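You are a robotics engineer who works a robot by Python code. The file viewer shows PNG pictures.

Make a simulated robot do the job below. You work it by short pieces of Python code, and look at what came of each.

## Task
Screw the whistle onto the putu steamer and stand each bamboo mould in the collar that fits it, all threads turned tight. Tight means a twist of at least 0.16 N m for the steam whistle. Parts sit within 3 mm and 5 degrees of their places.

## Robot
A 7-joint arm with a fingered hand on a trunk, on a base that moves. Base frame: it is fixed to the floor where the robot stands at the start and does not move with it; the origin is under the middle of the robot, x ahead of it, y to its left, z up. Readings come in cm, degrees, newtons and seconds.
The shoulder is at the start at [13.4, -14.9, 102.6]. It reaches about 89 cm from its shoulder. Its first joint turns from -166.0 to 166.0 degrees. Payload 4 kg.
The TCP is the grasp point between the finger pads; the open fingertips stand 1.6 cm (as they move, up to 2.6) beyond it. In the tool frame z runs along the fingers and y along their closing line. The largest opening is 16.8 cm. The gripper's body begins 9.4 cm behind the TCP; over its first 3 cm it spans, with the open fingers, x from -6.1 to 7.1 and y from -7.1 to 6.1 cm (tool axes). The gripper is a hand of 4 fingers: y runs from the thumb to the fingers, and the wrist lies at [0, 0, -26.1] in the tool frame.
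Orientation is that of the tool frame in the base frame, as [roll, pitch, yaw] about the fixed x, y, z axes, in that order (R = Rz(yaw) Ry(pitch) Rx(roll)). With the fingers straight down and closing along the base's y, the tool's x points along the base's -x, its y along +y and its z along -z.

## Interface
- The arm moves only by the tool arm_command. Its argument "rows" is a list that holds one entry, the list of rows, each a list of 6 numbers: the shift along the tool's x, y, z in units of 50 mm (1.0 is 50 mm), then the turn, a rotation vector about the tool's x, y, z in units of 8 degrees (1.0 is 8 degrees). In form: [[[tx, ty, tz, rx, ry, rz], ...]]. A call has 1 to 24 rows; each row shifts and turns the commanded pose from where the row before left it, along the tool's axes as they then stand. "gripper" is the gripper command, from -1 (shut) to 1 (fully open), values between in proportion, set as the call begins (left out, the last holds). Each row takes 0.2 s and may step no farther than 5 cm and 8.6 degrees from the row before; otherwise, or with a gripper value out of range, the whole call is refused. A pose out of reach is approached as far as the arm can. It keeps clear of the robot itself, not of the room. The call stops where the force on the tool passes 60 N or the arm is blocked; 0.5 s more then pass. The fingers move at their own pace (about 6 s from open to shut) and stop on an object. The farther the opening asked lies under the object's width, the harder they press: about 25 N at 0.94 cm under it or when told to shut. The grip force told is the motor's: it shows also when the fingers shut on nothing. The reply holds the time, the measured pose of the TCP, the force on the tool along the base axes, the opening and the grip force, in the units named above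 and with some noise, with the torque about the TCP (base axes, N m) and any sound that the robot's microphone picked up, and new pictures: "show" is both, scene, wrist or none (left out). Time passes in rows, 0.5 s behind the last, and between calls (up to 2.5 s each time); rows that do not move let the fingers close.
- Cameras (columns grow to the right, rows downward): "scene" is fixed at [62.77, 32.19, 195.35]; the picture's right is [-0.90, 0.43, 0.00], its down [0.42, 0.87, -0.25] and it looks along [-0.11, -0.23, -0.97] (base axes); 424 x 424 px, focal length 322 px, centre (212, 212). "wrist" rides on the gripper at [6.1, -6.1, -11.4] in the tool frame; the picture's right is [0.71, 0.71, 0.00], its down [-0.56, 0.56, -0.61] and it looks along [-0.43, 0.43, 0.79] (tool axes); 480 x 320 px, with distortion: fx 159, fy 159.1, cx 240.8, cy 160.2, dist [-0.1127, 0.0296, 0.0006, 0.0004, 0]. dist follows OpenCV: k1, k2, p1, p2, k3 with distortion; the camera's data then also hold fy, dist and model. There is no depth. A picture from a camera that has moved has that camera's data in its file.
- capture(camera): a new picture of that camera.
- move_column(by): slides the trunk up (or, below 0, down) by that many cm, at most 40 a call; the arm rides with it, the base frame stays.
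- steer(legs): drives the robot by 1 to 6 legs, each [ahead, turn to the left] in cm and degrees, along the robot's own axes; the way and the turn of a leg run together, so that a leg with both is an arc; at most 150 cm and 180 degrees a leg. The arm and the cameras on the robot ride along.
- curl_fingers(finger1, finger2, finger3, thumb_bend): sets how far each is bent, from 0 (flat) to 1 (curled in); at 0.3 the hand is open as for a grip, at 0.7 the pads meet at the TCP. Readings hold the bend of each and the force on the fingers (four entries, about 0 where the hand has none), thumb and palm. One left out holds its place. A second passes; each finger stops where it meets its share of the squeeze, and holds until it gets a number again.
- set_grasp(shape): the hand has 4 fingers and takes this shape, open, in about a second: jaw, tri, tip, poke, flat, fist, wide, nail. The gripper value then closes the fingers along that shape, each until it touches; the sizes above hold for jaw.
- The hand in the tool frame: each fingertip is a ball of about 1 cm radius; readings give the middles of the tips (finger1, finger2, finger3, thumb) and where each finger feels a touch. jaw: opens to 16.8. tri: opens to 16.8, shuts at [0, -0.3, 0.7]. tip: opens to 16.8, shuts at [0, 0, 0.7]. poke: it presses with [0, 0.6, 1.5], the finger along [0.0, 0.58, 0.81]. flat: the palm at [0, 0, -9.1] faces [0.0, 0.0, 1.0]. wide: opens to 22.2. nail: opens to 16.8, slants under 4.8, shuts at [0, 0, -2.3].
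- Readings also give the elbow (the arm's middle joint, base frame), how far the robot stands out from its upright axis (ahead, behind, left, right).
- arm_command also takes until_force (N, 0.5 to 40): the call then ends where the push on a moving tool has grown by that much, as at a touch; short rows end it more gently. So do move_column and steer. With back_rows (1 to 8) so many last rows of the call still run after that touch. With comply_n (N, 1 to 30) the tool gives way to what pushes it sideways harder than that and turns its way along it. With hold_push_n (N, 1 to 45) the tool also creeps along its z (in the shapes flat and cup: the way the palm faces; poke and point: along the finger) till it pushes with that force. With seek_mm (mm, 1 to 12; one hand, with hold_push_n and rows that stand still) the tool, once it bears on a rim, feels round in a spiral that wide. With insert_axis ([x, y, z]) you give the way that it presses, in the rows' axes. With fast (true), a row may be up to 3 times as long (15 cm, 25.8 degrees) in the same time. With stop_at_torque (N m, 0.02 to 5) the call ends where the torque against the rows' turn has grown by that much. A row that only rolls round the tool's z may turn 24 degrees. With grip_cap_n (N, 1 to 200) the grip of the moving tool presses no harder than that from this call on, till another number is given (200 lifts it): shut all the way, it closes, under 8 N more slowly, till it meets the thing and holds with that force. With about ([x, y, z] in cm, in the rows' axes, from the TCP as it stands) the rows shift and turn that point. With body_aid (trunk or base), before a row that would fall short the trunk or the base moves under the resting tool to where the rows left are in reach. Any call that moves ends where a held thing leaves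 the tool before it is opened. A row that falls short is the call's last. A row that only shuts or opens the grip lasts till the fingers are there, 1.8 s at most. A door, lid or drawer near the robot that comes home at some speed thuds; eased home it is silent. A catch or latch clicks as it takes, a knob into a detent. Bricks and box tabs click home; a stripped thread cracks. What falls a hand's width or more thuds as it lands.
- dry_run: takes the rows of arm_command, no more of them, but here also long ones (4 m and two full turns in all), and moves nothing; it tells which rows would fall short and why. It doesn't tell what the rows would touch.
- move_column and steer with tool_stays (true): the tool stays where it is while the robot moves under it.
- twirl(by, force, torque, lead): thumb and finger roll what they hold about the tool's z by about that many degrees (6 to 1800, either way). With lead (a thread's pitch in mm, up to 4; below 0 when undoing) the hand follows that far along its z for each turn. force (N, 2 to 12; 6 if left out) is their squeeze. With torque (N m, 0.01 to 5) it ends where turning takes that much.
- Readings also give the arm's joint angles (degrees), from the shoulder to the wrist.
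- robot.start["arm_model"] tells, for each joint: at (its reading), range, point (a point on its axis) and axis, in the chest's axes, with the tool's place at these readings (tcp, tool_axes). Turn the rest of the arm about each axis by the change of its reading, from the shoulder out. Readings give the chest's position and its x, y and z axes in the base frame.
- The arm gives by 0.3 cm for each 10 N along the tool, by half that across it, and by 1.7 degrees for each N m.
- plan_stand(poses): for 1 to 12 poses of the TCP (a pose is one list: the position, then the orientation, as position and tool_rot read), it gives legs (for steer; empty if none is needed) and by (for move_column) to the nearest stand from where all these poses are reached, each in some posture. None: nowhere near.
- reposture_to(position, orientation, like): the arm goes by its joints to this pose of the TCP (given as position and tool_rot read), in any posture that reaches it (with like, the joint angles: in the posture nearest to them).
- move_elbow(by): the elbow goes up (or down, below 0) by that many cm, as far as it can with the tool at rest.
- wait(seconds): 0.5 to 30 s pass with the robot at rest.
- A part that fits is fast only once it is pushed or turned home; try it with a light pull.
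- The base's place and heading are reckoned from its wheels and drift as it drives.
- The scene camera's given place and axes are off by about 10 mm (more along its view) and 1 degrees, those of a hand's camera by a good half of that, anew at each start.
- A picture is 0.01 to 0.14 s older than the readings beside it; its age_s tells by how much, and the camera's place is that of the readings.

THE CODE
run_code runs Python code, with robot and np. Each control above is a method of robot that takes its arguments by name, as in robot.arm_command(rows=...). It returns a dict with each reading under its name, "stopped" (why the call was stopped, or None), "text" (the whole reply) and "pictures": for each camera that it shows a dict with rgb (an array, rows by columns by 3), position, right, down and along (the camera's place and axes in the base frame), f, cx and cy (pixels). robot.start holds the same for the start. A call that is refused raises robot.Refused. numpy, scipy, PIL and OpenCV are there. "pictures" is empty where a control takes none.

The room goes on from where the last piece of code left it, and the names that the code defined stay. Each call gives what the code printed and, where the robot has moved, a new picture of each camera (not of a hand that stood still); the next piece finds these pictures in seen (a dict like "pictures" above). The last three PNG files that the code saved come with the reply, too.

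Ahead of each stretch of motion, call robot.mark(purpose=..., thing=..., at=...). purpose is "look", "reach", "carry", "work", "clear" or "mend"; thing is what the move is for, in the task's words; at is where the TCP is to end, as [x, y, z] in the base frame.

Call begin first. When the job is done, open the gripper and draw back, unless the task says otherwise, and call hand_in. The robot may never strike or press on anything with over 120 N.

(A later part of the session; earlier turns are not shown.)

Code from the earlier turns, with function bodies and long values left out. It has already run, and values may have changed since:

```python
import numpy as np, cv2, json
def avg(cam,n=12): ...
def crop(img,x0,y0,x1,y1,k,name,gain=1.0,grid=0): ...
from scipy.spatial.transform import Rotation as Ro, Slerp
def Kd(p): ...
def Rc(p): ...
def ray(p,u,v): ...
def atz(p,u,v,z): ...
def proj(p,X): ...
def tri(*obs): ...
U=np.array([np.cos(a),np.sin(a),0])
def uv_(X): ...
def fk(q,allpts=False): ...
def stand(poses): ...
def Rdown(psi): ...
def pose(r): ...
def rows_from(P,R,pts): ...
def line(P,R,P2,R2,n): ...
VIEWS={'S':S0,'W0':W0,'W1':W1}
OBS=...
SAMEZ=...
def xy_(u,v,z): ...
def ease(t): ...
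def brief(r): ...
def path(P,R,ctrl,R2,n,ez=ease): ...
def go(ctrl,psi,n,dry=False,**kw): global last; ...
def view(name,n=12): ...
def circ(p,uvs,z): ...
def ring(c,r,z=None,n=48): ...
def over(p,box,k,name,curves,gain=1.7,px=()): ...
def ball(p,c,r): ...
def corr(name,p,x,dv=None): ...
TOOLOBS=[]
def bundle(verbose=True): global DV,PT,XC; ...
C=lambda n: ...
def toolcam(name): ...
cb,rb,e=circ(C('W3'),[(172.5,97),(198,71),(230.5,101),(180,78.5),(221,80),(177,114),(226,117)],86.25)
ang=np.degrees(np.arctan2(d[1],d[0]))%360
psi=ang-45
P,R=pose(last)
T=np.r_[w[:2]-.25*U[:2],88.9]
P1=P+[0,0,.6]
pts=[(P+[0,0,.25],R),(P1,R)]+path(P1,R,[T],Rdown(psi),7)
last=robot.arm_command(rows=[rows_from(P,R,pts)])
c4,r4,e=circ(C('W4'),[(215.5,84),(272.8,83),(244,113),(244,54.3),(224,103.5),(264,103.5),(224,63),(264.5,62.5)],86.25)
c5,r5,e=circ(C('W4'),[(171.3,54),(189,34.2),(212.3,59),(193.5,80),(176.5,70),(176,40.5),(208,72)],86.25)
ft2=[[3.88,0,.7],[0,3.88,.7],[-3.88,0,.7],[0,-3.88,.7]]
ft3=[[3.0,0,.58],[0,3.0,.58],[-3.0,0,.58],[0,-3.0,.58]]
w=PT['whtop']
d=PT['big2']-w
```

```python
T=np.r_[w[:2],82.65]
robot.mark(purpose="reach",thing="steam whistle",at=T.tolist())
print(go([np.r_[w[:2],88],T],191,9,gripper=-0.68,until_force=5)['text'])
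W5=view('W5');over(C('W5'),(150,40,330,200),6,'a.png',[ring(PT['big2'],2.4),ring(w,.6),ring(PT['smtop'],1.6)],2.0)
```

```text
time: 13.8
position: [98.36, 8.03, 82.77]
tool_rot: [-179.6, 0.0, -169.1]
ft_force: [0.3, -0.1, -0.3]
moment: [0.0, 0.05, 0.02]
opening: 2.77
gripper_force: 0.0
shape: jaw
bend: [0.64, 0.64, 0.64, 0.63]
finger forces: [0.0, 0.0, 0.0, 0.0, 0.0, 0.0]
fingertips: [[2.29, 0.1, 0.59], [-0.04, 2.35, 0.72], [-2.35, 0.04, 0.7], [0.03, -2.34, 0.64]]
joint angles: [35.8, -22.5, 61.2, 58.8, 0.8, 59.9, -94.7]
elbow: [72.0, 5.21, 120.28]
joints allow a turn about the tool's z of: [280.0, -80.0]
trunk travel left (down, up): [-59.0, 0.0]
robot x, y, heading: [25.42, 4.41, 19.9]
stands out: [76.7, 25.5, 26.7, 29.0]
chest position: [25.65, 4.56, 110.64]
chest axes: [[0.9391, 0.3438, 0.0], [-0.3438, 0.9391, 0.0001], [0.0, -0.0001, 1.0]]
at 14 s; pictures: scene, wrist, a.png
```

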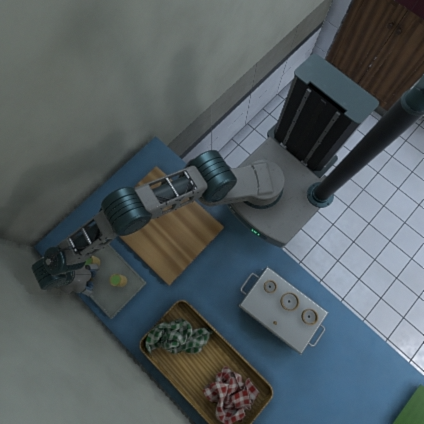

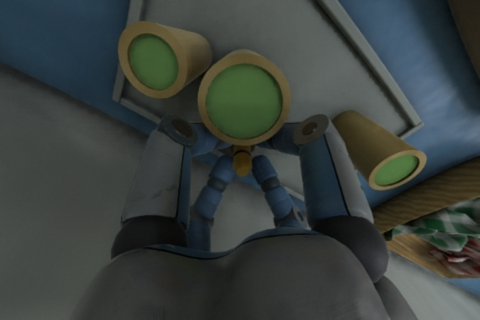

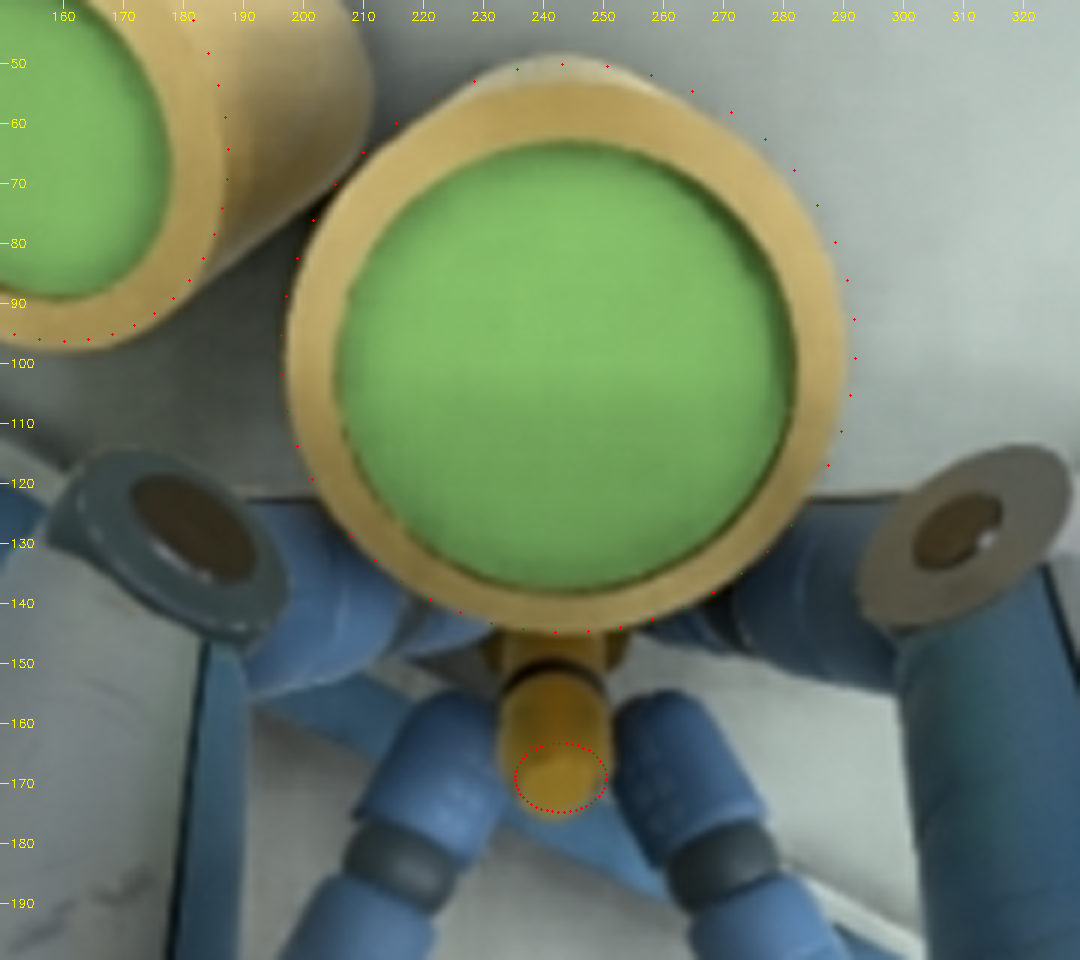

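```python
Z=[0.]*6
P,R=pose(last)
rows=rows_from(P,R,[(np.r_[w[:2],82.7],R)])+[Z]*5
last=robot.arm_command(rows=[rows],gripper=-1,grip_cap_n=18);print(last['text'])
W6=view('W6');over(C('W6'),(190,110,295,200),10,'a.png',[ring(PT['big2'],2.4),ring(w,.6)],2.2)
```

```text
time: 15.2
position: [98.44, 7.67, 82.62]
tool_rot: [-179.6, -0.1, -169.2]
ft_force: [-0.5, -0.1, -0.4]
mean force: [0.06, 0.06, 0.55]
moment: [-0.02, -0.03, -0.01]
opening: 1.13
gripper_force: 12.7
shape: jaw
bend: [0.68, 0.67, 0.68, 0.67]
finger forces: [10.7, 11.8, 11.8, 0.1, 12.0, 0.0]
fingertips: [[1.48, 0.03, 0.59], [0.03, 1.5, 0.72], [-1.38, -0.02, 0.58], [0.0, -1.38, 0.62]]
touch: [[0.81, 0.01, 0.64], [-0.01, 0.75, 0.71], [-0.81, 0.03, 0.71], [-0.07, -0.75, 0.54]]
joint angles: [35.7, -22.1, 61.6, 58.2, 0.8, 60.2, -94.9]
elbow: [72.05, 4.8, 119.76]
joints allow a turn about the tool's z of: [280.0, -80.0]
trunk travel left (down, up): [-59.0, 0.0]
robot x, y, heading: [25.42, 4.41, 19.9]
stands out: [76.1, 25.5, 26.7, 29.2]
chest position: [25.66, 4.57, 110.64]
chest axes: [[0.9391, 0.3437, -0.0001], [-0.3437, 0.9391, 0.0], [0.0001, 0.0, 1.0]]
at 15 s; pictures: scene, wrist, a.png
```

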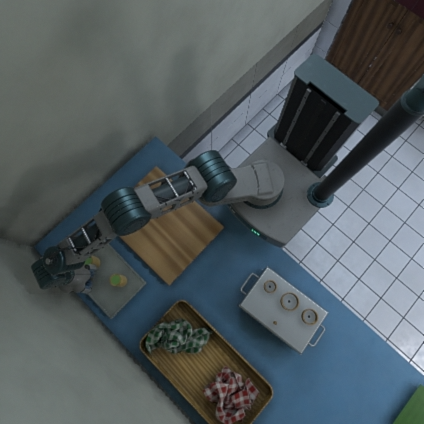

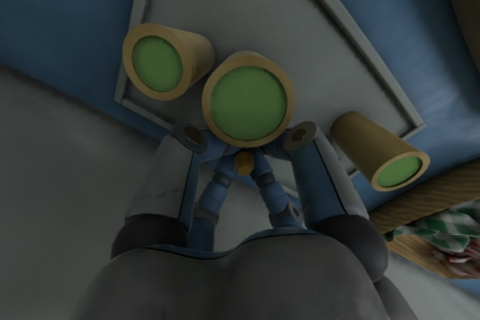

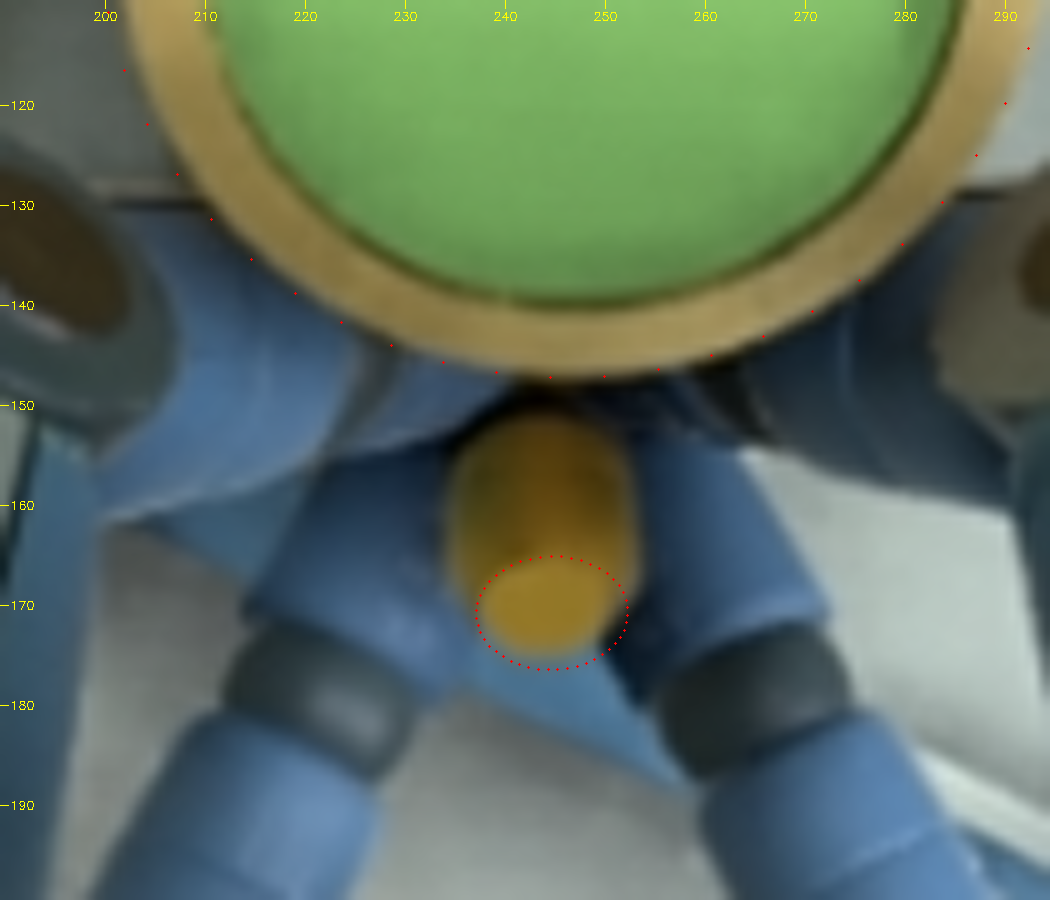

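```python
from scipy.interpolate import BSpline
def psi_of(R,near):
    a=np.degrees(np.arctan2(R[1,0],R[0,0]));return a+360*np.round((near-a)/360)
def flow(ctrl,vmax=4.6,wmax=8.2,acc=.3,v0=0.12):
    # ctrl: [x,y,z,psi] control points of a quadratic B-spline that starts at the present pose
    P,R=pose(last);p0=psi_of(R,ctrl[0][3]);cp=np.array([np.r_[P,p0]]+[np.array(c,float) for c in ctrl]);k=min(2,len(cp)-1)
    kn=np.r_[[0]*k,np.linspace(0,1,len(cp)-k+1),[1]*k];B=BSpline(kn,cp,k)(np.linspace(0,1,2000))
    d=np.diff(B,axis=0);L=np.r_[0,np.cumsum(np.maximum(np.linalg.norm(d[:,:3],axis=1)/vmax,abs(d[:,3])/wmax)+1e-9)]
    for n in range(1,200):
        i=np.arange(n);sp=np.minimum(1,v0+acc*np.minimum(i,n-1-i))
        if sp.sum()>=L[-1]:break
    s=np.cumsum(sp)/sp.sum();tilt=Ro.from_matrix(R@Rdown(p0).T).as_rotvec();pts=[]
    for f in s:
        b=np.array([np.interp(f*L[-1],L,B[:,j]) for j in range(4)]);pts.append((b[:3],Ro.from_rotvec(tilt*(1-f)).as_matrix()@Rdown(b[3])))
    return rows_from(P,R,pts),pts
def run(rows,**kw):
    global last
    last=robot.arm_command(rows=[rows],**kw);print(last['text']);return last
P,R=pose(last)
T=xy_(67,17,100.5)
rows,pts=flow([np.r_[P[:2],88,191],np.r_[P[:2],96,191],np.r_[xy_(84,-14,100.5),225],np.r_[T,300]])
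print(len(rows));print(np.array([np.r_[uv_(p),psi_of(r,250)] for p,r in pts]))
d=robot.dry_run(rows=[rows])['text'];print(d)
if d.startswith('every') and len(rows)<=24:
    robot.mark(purpose="carry",thing="steam whistle",at=[47.2,47.6,94.2])
    run(rows)
    W7=view('W7');over(C('W7'),(0,0,480,320),3,'a.png',[PT[n] for n in('stub','csm','cbig','cmid','sa','sb','sc')],1.3)
```

```text
20
[[ 94.65 -28.12  83.15 190.82]
 [ 94.65 -28.12  84.99 190.88]
 [ 94.65 -28.12  88.16 190.96]
 [ 94.62 -28.08  92.56 191.09]
 [ 93.02 -25.96  95.89 196.2 ]
 [ 90.62 -22.77  97.64 203.88]
 [ 88.22 -19.52  98.65 211.72]
 [ 86.08 -16.27  99.2  219.56]
 [ 84.07 -13.02  99.56 227.4 ]
 [ 82.12  -9.78  99.82 235.24]
 [ 80.22  -6.53 100.02 243.08]
 [ 78.34  -3.29 100.17 250.92]
 [ 76.49  -0.05 100.28 258.76]
 [ 74.66   3.19 100.36 266.6 ]
 [ 72.84   6.43 100.42 274.44]
 [ 71.04   9.68 100.47 282.28]
 [ 69.25  12.92 100.49 290.12]
 [ 67.96  15.25 100.5  295.77]
 [ 67.21  16.61 100.5  299.06]
 [ 67.    17.   100.5  300.  ]]
every row is in reach
fingertips at the last pose, as now bent (base frame): [[57.3, 38.7, 100.1], [55.3, 39.2, 100.0], [55.9, 41.2, 100.1], [57.8, 40.7, 100.1]]
time: 19.7
position: [56.59, 40.11, 100.71]
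tool_rot: [-179.9, 0.2, -59.8]
ft_force: [-0.5, -0.3, -1.0]
moment: [0.04, 0.0, -0.01]
opening: 1.18
gripper_force: 18.0
shape: jaw
bend: [0.68, 0.68, 0.68, 0.67]
finger forces: [16.4, 17.8, 16.7, 0.1, 16.9, 0.0]
fingertips: [[1.43, 0.04, 0.59], [0.06, 1.45, 0.73], [-1.38, -0.02, 0.58], [0.0, -1.38, 0.62]]
touch: [[0.77, 0.03, 0.58], [0.05, 0.82, 0.7], [-0.73, 0.0, 0.66], [0.0, -0.65, 0.67]]
joint angles: [23.1, -78.7, 9.8, 105.8, -0.2, 64.2, -134.2]
elbow: [49.94, 13.22, 135.79]
joints allow a turn about the tool's z of: [310.0, -30.0]
trunk travel left (down, up): [-59.0, 0.0]
robot x, y, heading: [25.42, 4.41, 19.9]
stands out: [50.7, 25.5, 29.5, 26.7]
chest position: [25.63, 4.56, 110.69]
chest axes: [[0.9391, 0.3437, 0.0002], [-0.3437, 0.9391, 0.0], [-0.0002, -0.0001, 1.0]]
at 20 s; pictures: scene, wrist, a.png
```

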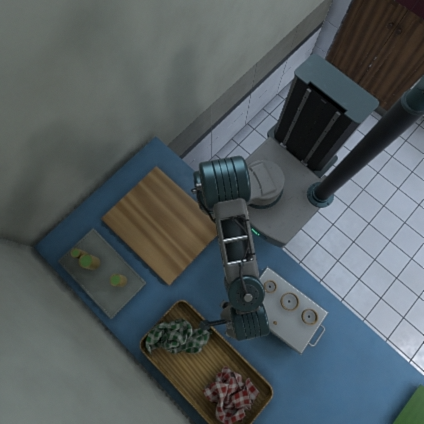

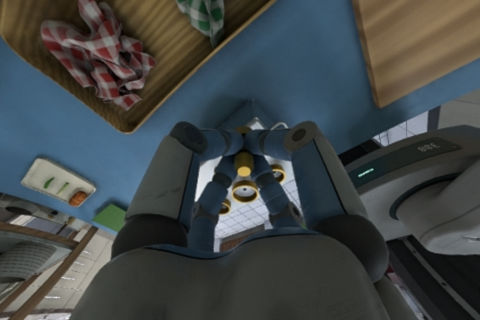

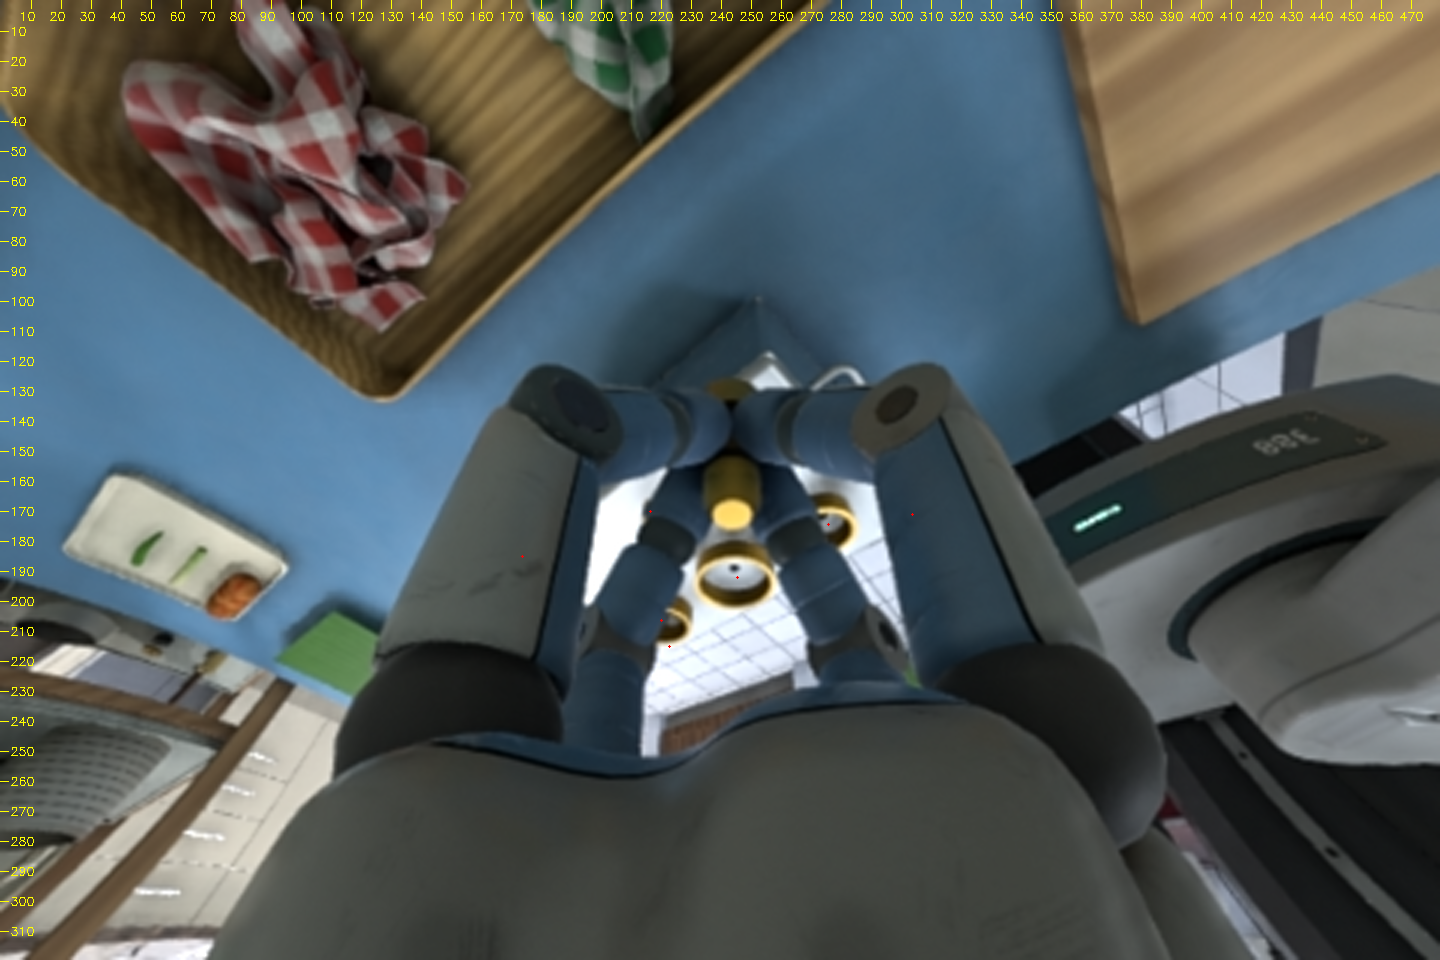

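```python
tc=toolcam('W7')
crop(W7['rgb'],200,105,300,220,10,'a.png',1.0,10)
over(tc,(215,115,275,185),15,'b.png',[ring([0,0,3.8],1.3),ring([0,0,1.65],1.3),ring([0,0,-2.0],.55),ring([0,0,0],.8)],2.0)
over(C('W7'),(350,70,420,130),10,'c.png',[PT['b3']],1.4)
```

```text
at 20 s; pictures: a.png, b.png, c.png
```

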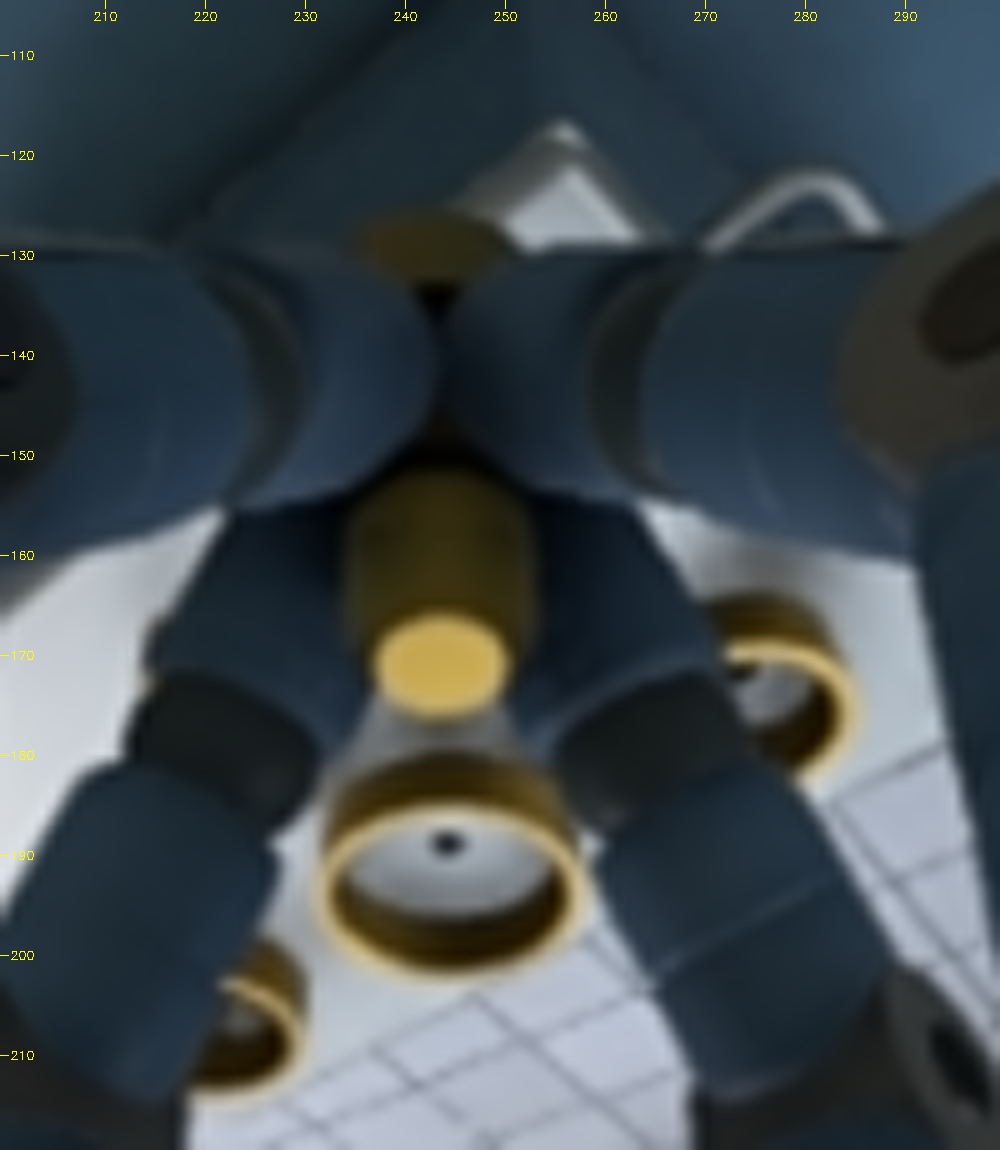

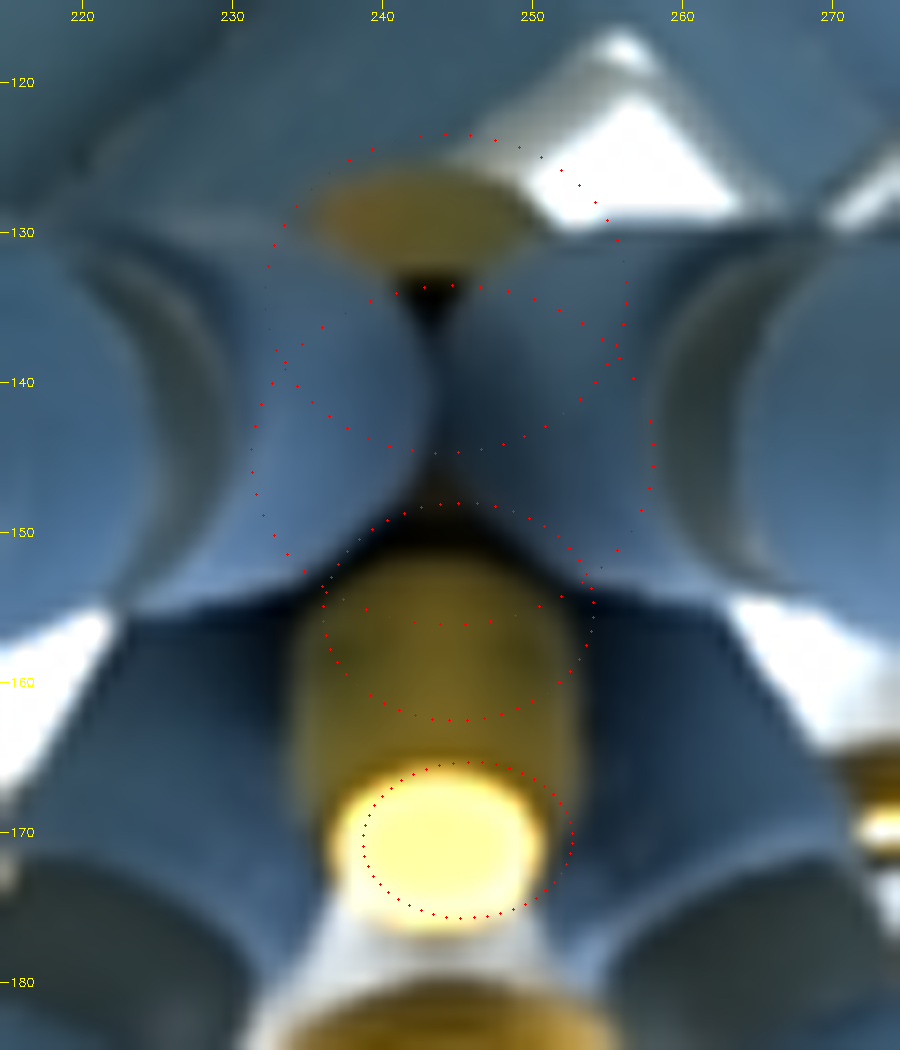

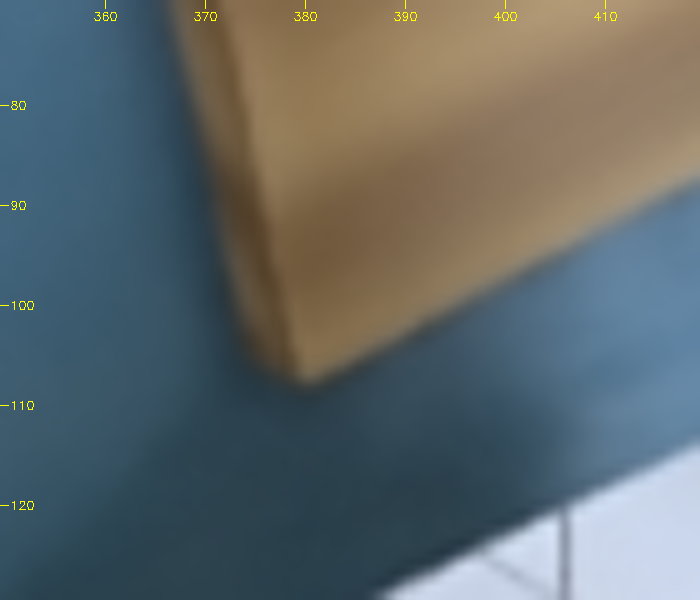

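```python
np.set_printoptions(precision=3)
J={'W0':[63.64,-46.32,1.86,108.73,-0.01,69.41,-107.32],'W1':[63.6,-46.3,1.9,108.6,0.1,69.5,-107.4],'W2':[36.6,-22.7,45.4,66.6,0.1,68.2,-59.8],'W3':[33.9,-19.7,54.3,61.0,-0.2,64.6,-58.3],'W4':[36.7,-22.9,54.6,58.4,-0.7,67.1,-95.6],'W5':[35.8,-22.5,61.2,58.8,0.8,59.9,-94.7],'W6':[35.7,-22.1,61.6,58.2,0.8,60.2,-94.9],'W7':last['joint angles']}
for v,q in J.items():
    p=VIEWS[v];P,R=p['tool']
    ch,CA=(np.array([0.02,-.05,110.75]),np.eye(3)) if v=='W0' else (np.array([25.65,4.57,110.64]),Ro.from_euler('z',20.105,degrees=True).as_matrix())
    Pf,Rf=fk(q);Pf=ch+CA@Pf;Rf=CA@Rf
    print(v,R.T@(p['position']-P),R.T@p['along'],R.T@p['right'],'| fk',Rf.T@(p['position']-Pf),Rf.T@p['along'],Rf.T@p['right'])
```

```text
W0 [  6.33   -6.18  -11.379] [-0.436  0.435  0.788] [0.707 0.707 0.001] | fk [  6.21  -6.12 -11.21] [-0.434  0.435  0.789] [ 0.707  0.707 -0.   ]
W1 [  6.153  -6.01  -11.42 ] [-0.435  0.437  0.787] [ 0.708  0.706 -0.002] | fk [  6.163  -6.106 -11.354] [-0.435  0.436  0.788] [ 0.708  0.706 -0.001]
W2 [  6.187  -5.927 -11.398] [-0.434  0.435  0.789] [ 0.707  0.707 -0.   ] | fk [  6.039  -5.976 -11.355] [-0.434  0.433  0.79 ] [0.706 0.708 0.   ]
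W3 [  5.988  -6.068 -11.442] [-0.433  0.434  0.79 ] [ 0.707  0.707 -0.001] | fk [  6.001  -6.011 -11.407] [-0.435  0.434  0.788] [ 0.706  0.708 -0.   ]
W4 [  6.065  -5.904 -11.472] [-0.433  0.435  0.79 ] [ 0.707  0.707 -0.002] | fk [  5.999  -6.079 -11.345] [-0.436  0.435  0.788] [0.706 0.708 0.   ]
W5 [  6.057  -6.042 -11.398] [-0.434  0.434  0.789] [ 0.707  0.708 -0.001] | fk [  5.953  -5.98  -11.321] [-0.433  0.435  0.79 ] [ 0.708  0.706 -0.002]
W6 [  6.064  -5.881 -11.489] [-0.434  0.436  0.788] [0.708 0.706 0.   ] | fk [  6.     -5.94  -11.341] [-0.433  0.436  0.789] [ 0.71   0.705 -0.   ]
W7 [  6.065  -6.116 -11.401] [-0.436  0.436  0.787] [0.708 0.706 0.002] | fk [  6.119  -6.126 -11.443] [-0.435  0.436  0.788] [0.71  0.704 0.002]
at 20 s; pictures: none, as the robot has not moved
```

```python
np.set_printoptions(precision=2)
al=np.array([-.4350,.4350,.7884]);al/=np.linalg.norm(al);ri=np.array([1,1,0])/2**.5
RCT=np.array([ri,np.cross(al,ri),al]).T;PCT=np.array([6.08,-6.08,-11.4])
CH=np.array([25.645,4.566,110.64]);CA=Ro.from_euler('z',20.105,degrees=True).as_matrix()
def fuse(p,PR,q,ch,ca):
    Pf,Rf=fk(q);Pf=ch+ca@Pf-[0,0,.05];Rf=ca@Rf
    R=Ro.from_matrix(np.array([PR[1],Rf,Rc(p)@RCT.T])).mean().as_matrix()
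    P=(PR[0]+Pf+p['position']-R@PCT)/3
    p['raw']=(p['position'],Rc(p),PR);p['tool']=(P,R);p['position']=P+R@PCT;p['right'],p['down'],p['along']=(R@RCT).T
for v,q in J.items():
    if 'raw' not in VIEWS[v]: fuse(VIEWS[v],VIEWS[v]['tool'],q,*((np.array([0.02,-.05,110.65]),np.eye(3)) if v=='W0' else (CH,CA)))
def view(name,n=12):
    p=avg('wrist',n);fuse(p,pose(last),last['joint angles'],np.array(last['chest position']),np.array(last['chest axes']).T);VIEWS[name]=p;last['fused']=p['tool'];return p
_pose=pose
def pose(r):
    if 'fused' in r: return r['fused']
    return np.array(r['position'],float),Ro.from_euler('xyz',r['tool_rot'],degrees=True).as_matrix()
last['fused']=W7['tool']
c7,r7,e=circ(C('W7'),[(232,193.5),(257.2,193.5),(244.5,185.3),(244.5,202),(235.5,187.7),(253.5,187.7),(235.7,199.5),(253.5,199.5)],90.4);print(c7,r7,e)
OBS['cbig']['W7']=tuple(proj(C('W7'),c7)[0])
OBS['hbig']={'S':(288.7,300.9),'W7':(244.2,188.8)};OBS['hsm']={'S':(269.4,286.2),'W7':(273.5,171.6)}
OBS['b2']['W7']=(380,108.5);OBS['sd']={'S':(239.5,304.8),'W7':(256.7,120.7)}
TOOLOBS.append(('W7',[0,0,.63],np.array([243.5,150.5]),np.array([.7,5])))
bundle()
tc=toolcam('W7')
over(tc,(215,115,275,185),15,'b.png',[ring([0,0,3.8],1.3),ring([0,0,1.65],1.3),ring([0,0,-2.0],.55),ring([0,0,0],.8)],2.0)
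```

```text
[39.43 44.22 90.4 ] 2.663252672542662 [-0.03 -0.03  0.02  0.04  0.04 -0.02 -0.03  0.02]
[ 1.21 -0.22 -1.33  0.49 -0.04 -0.43 -0.32  0.19  0.    0.06  0.23 -0.01  0.14 -0.33  0.52]
[0.69 0.54 0.34 0.28 0.33 0.16 0.06 0.06 0.1  0.14 0.15 0.15 0.22 0.27 0.21]
{'W0': array([ 0.  , -0.  ,  0.03,  0.07,  0.05,  0.08]), 'W1': array([ 0.01, -0.  ,  0.02,  0.01, -0.04, -0.04]), 'W2': array([-0.03, -0.02, -0.04, -0.04, -0.02, -0.01]), 'W3': array([ 0.  ,  0.02, -0.01,  0.05,  0.03,  0.04]), 'W4': array([-0.01,  0.01,  0.03,  0.04,  0.03, -0.08]), 'W7': array([ 0.03,  0.  , -0.04,  0.09, -0.08,  0.02])}
tool W2 [-0.73  0.76]
tool W2 [-0.79 -0.61]
tool W2 [ 0.88 -0.89]
tool W2 [1.42 0.94]
tool W4 [-0.66  1.  ]
tool W4 [-0.22 -0.34]
tool W4 [ 0.32 -0.33]
tool W4 [1.45 1.43]
tool W7 [-0.41  0.6 ]
bigtop [91.07  3.96 86.23] [ 86.44 -28.94] {'W0': (-0.1, 0.0), 'W1': (0.0, 0.2), 'W2': (-0.1, -0.1), 'S': (-0.1, 0.1)}
midtop [88.28 13.43 86.24] [ 87.23 -19.1 ] {'W0': (-0.3, 0.1), 'W1': (-0.2, 0.2), 'W2': (-0.1, 0.0), 'W3': (0.1, -0.1), 'S': (0.1, 0.1)}
whtop [98.38  8.01 84.69] [ 94.72 -27.78] {'W0': (-0.1, -0.5), 'W1': (-0.1, -0.4), 'W2': (0.2, 0.2), 'W3': (-0.2, 0.2), 'W4': (0.3, 0.0), 'S': (0.1, -0.1)}
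t3 [80.4  17.8  79.21] [ 81.44 -12.19] {'W0': (-0.1, 0.2), 'W1': (0.1, 0.4), 'W2': (-0.4, -0.2), 'W4': (0.1, 0.2), 'S': (0.1, -0.0)}
t0 [90.84 -9.05 79.22] [ 81.57 -41.  ] {'W1': (-0.7, -0.2), 'W2': (0.3, -0.3), 'S': (-0.1, 0.4)}
t2 [96.11 24.05 79.22] [ 98.35 -11.99] {'W1': (0.3, 0.2), 'W4': (-0.1, -0.1), 'S': (-0.0, -0.0)}
b3 [73.24 22.11 79.8 ] [76.3  -5.61] {'W0': (0.3, -0.5), 'W1': (0.1, -0.1), 'W4': (-0.0, 0.2), 'S': (-0.2, -0.1)}
b0 [ 86.69 -11.11  79.8 ] [ 76.95 -41.44] {'W1': (0.3, -0.1), 'S': (-0.4, -0.0)}
b1 [ 59.81 -22.12  79.78] [ 47.91 -42.08] {'W0': (0.2, 0.4), 'S': (-0.1, -0.5)}
b2 [46.67 11.32 79.8 ] [47.62 -6.16] {'W0': (0.6, -0.2), 'W7': (-0.3, -0.1), 'S': (-0.5, -0.2)}
tab0 [ 55.08 -35.16  77.49] [ 38.83 -52.56] {'W0': (-0.5, 0.1), 'S': (0.6, 0.2)}
sa [40.62 31.49 88.79] [49.21 14.84] {'W1': (0.1, -0.1), 'S': (-0.1, 0.2)}
sb [29.78 52.37 88.78] [46.57 38.22] {'W0': (0.1, 0.3), 'W1': (0.3, -0.2), 'S': (-0.3, 0.2)}
sc [43.44 59.19 88.8 ] [61.76 39.69] {'W1': (0.2, -0.2), 'S': (-0.1, 0.1)}
csm [42.92 37.23 90.5 ] [53.42 19.38] {'W1': (-0.1, 0.2), 'S': (0.1, -0.2)}
cbig [39.45 43.99 90.5 ] [52.59 26.93] {'W1': (-0.4, 0.2), 'W7': (0.1, 0.1), 'S': (0.2, -0.2)}
cmid [36.   50.72 90.51] [51.78 34.45] {'W1': (-0.2, 0.0), 'S': (0.1, -0.1)}
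stub [46.71 47.71 90.45] [60.71 27.8 ] {'W1': (0.0, -0.0), 'S': (-0.0, 0.0)}
smtop [97.49 -0.82 86.25] [ 90.72 -35.7 ] {'W3': (0.3, 0.5), 'W4': (-0.1, -0.6), 'S': (0.3, 0.4)}
tab1 [113.5  -11.92  77.84] [101.68 -51.81] {'W3': (0.1, -0.2), 'W4': (-0.1, 0.3), 'S': (0.1, -0.5)}
big2 [95.21  3.28 86.24] [ 90.06 -31.06] {'W3': (-0.1, -0.4), 'W4': (-0.2, 0.4)}
t1 [106.6   -2.87  79.22] [ 98.5  -40.88] {'W4': (0.1, -0.1), 'S': (-0.2, 0.1)}
hbig [39.26 44.08 88.8 ] [52.45 27.08] {'W7': (0.1, -0.1), 'S': (0.1, 0.1)}
hsm [42.72 37.28 88.8 ] [53.24 19.49] {'W7': (-0.1, -0.1), 'S': (0.1, -0.1)}
sd [54.15 38.41 88.8 ] [64.32 16.46] {'W7': (0.1, -0.2), 'S': (0.2, 0.0)}
at 20 s; pictures: b.png
```

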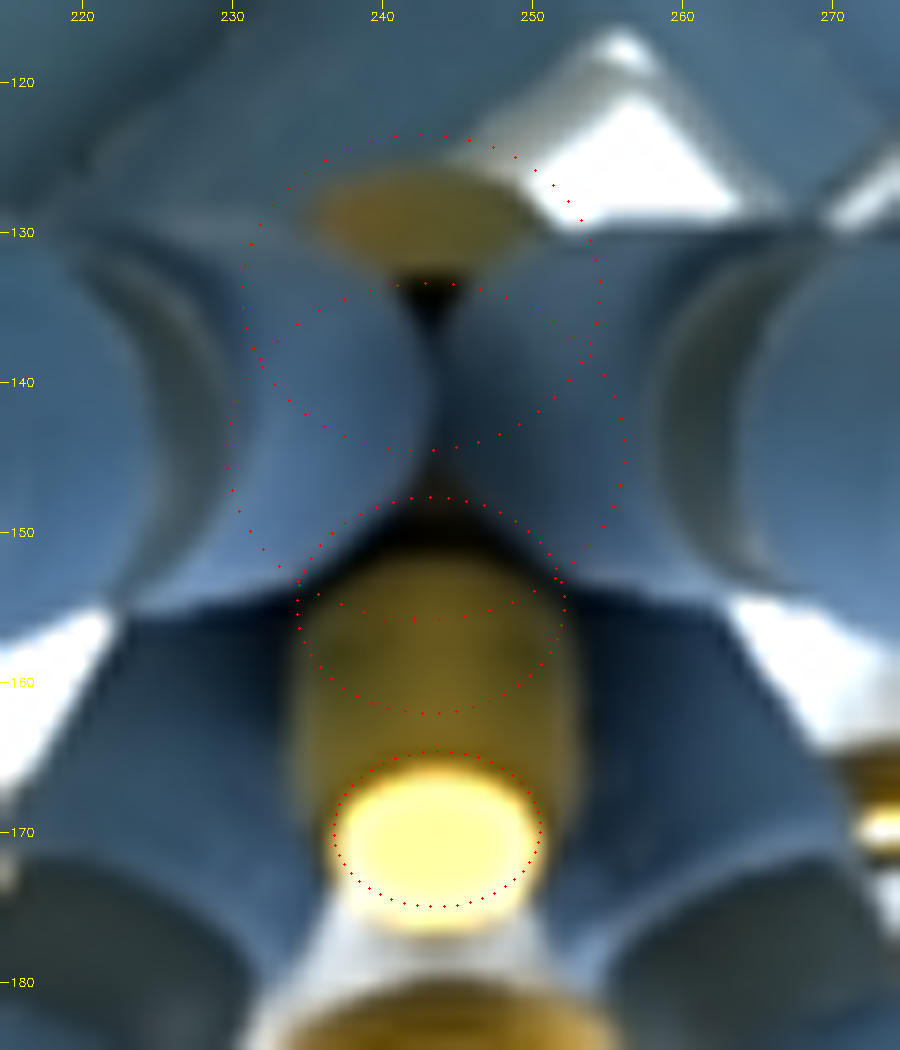

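```python
rows,pts=flow([[46.65,47.75,100.0,343]])
d=robot.dry_run(rows=[rows])['text'];print(d)
if d.startswith('every') and len(rows)<=24:
    robot.mark(purpose="carry",thing="steam whistle",at=[46.65,47.75,94.0])
    run(rows)
    W8=view('W8');over(C('W8'),(0,0,480,320),3,'a.png',[PT[n] for n in('stub','csm','cbig','cmid','sa','sb','sc','sd')],1.3)
    over(C('W8'),(215,95,275,150),16,'b.png',[ring(PT['stub'],.55),ring(PT['stub'],.55,88.8)],1.2)
```

```text
every row is in reach
fingertips at the last pose, as now bent (base frame): [[48.0, 47.2, 99.4], [46.3, 46.3, 99.3], [45.4, 48.0, 99.4], [47.1, 49.0, 99.4]]
time: 22.0
position: [46.73, 47.52, 100.06]
tool_rot: [179.9, 0.0, -17.4]
ft_force: [0.7, 0.0, -0.3]
moment: [-0.02, -0.02, 0.02]
opening: 1.18
gripper_force: 17.9
shape: jaw
bend: [0.68, 0.68, 0.68, 0.67]
finger forces: [16.5, 17.7, 16.8, 0.1, 16.5, 0.0]
fingertips: [[1.43, 0.04, 0.59], [-0.02, 1.38, 0.59], [-1.38, -0.02, 0.58], [0.0, -1.38, 0.62]]
touch: [[0.77, 0.01, 0.67], [0.01, 0.81, 0.68], [-0.82, 0.07, 0.61], [-0.03, -0.68, 0.56]]
joint angles: [10.4, -81.8, 15.9, 99.1, -0.1, 65.1, -161.1]
elbow: [47.66, 19.9, 134.85]
joints allow a turn about the tool's z of: [330.0, -10.0]
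trunk travel left (down, up): [-59.0, 0.0]
robot x, y, heading: [25.42, 4.41, 19.9]
stands out: [46.0, 25.5, 39.1, 26.7]
chest position: [25.64, 4.6, 110.69]
chest axes: [[0.9391, 0.3437, 0.0], [-0.3437, 0.9391, -0.0003], [-0.0001, 0.0003, 1.0]]
at 22 s; pictures: scene, wrist, a.png, b.png
```

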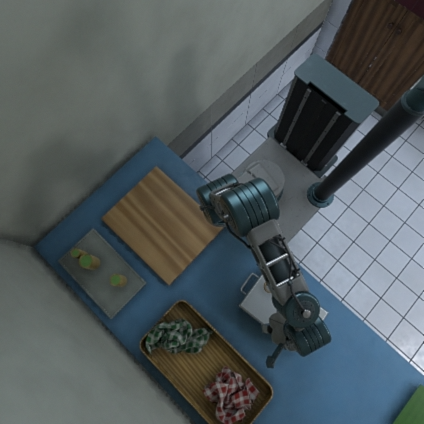

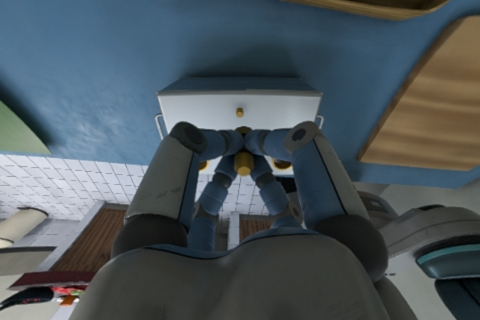

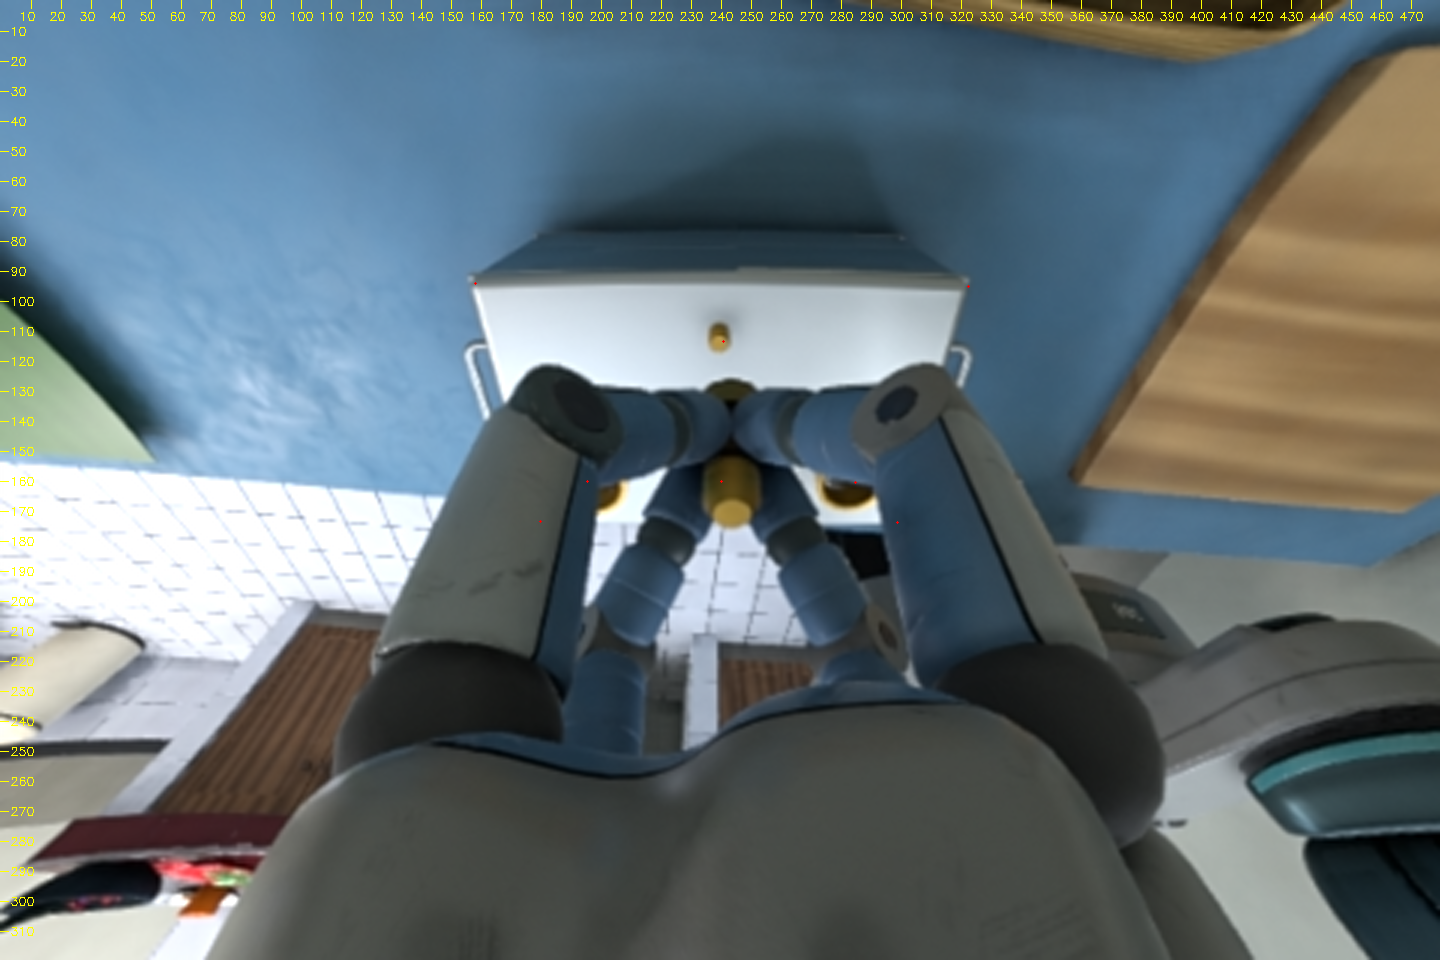

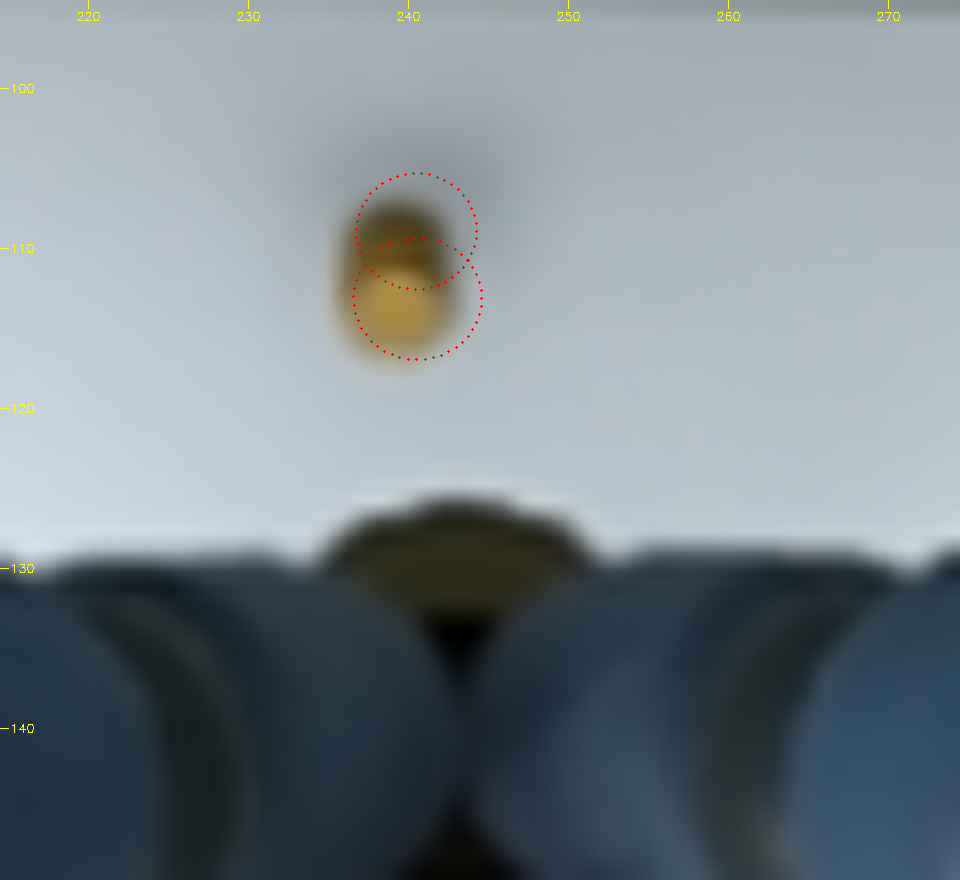

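```python
over(C('W8'),(145,65,335,185),7,'a.png',[PT[n] for n in('sa','sb','sc','sd')]+[ring(PT['csm'],1.9),ring(PT['cmid'],2.3)],1.0)
over(C('W8'),(345,0,480,200),6,'b.png',[PT[n] for n in('b1','b2','b3','tab0')],1.3)
over(C('W1'),(380,180,445,230),16,'c.png',[ring(PT['stub'],.5),ring(PT['stub'],.5,88.8),ring(PT['csm'],1.9),ring(PT['cmid'],2.3),ring(PT['cbig'],2.7),ring(PT['csm'],2.05,88.8)],1.1)
```

```text
at 22 s; pictures: a.png, b.png, c.png
```

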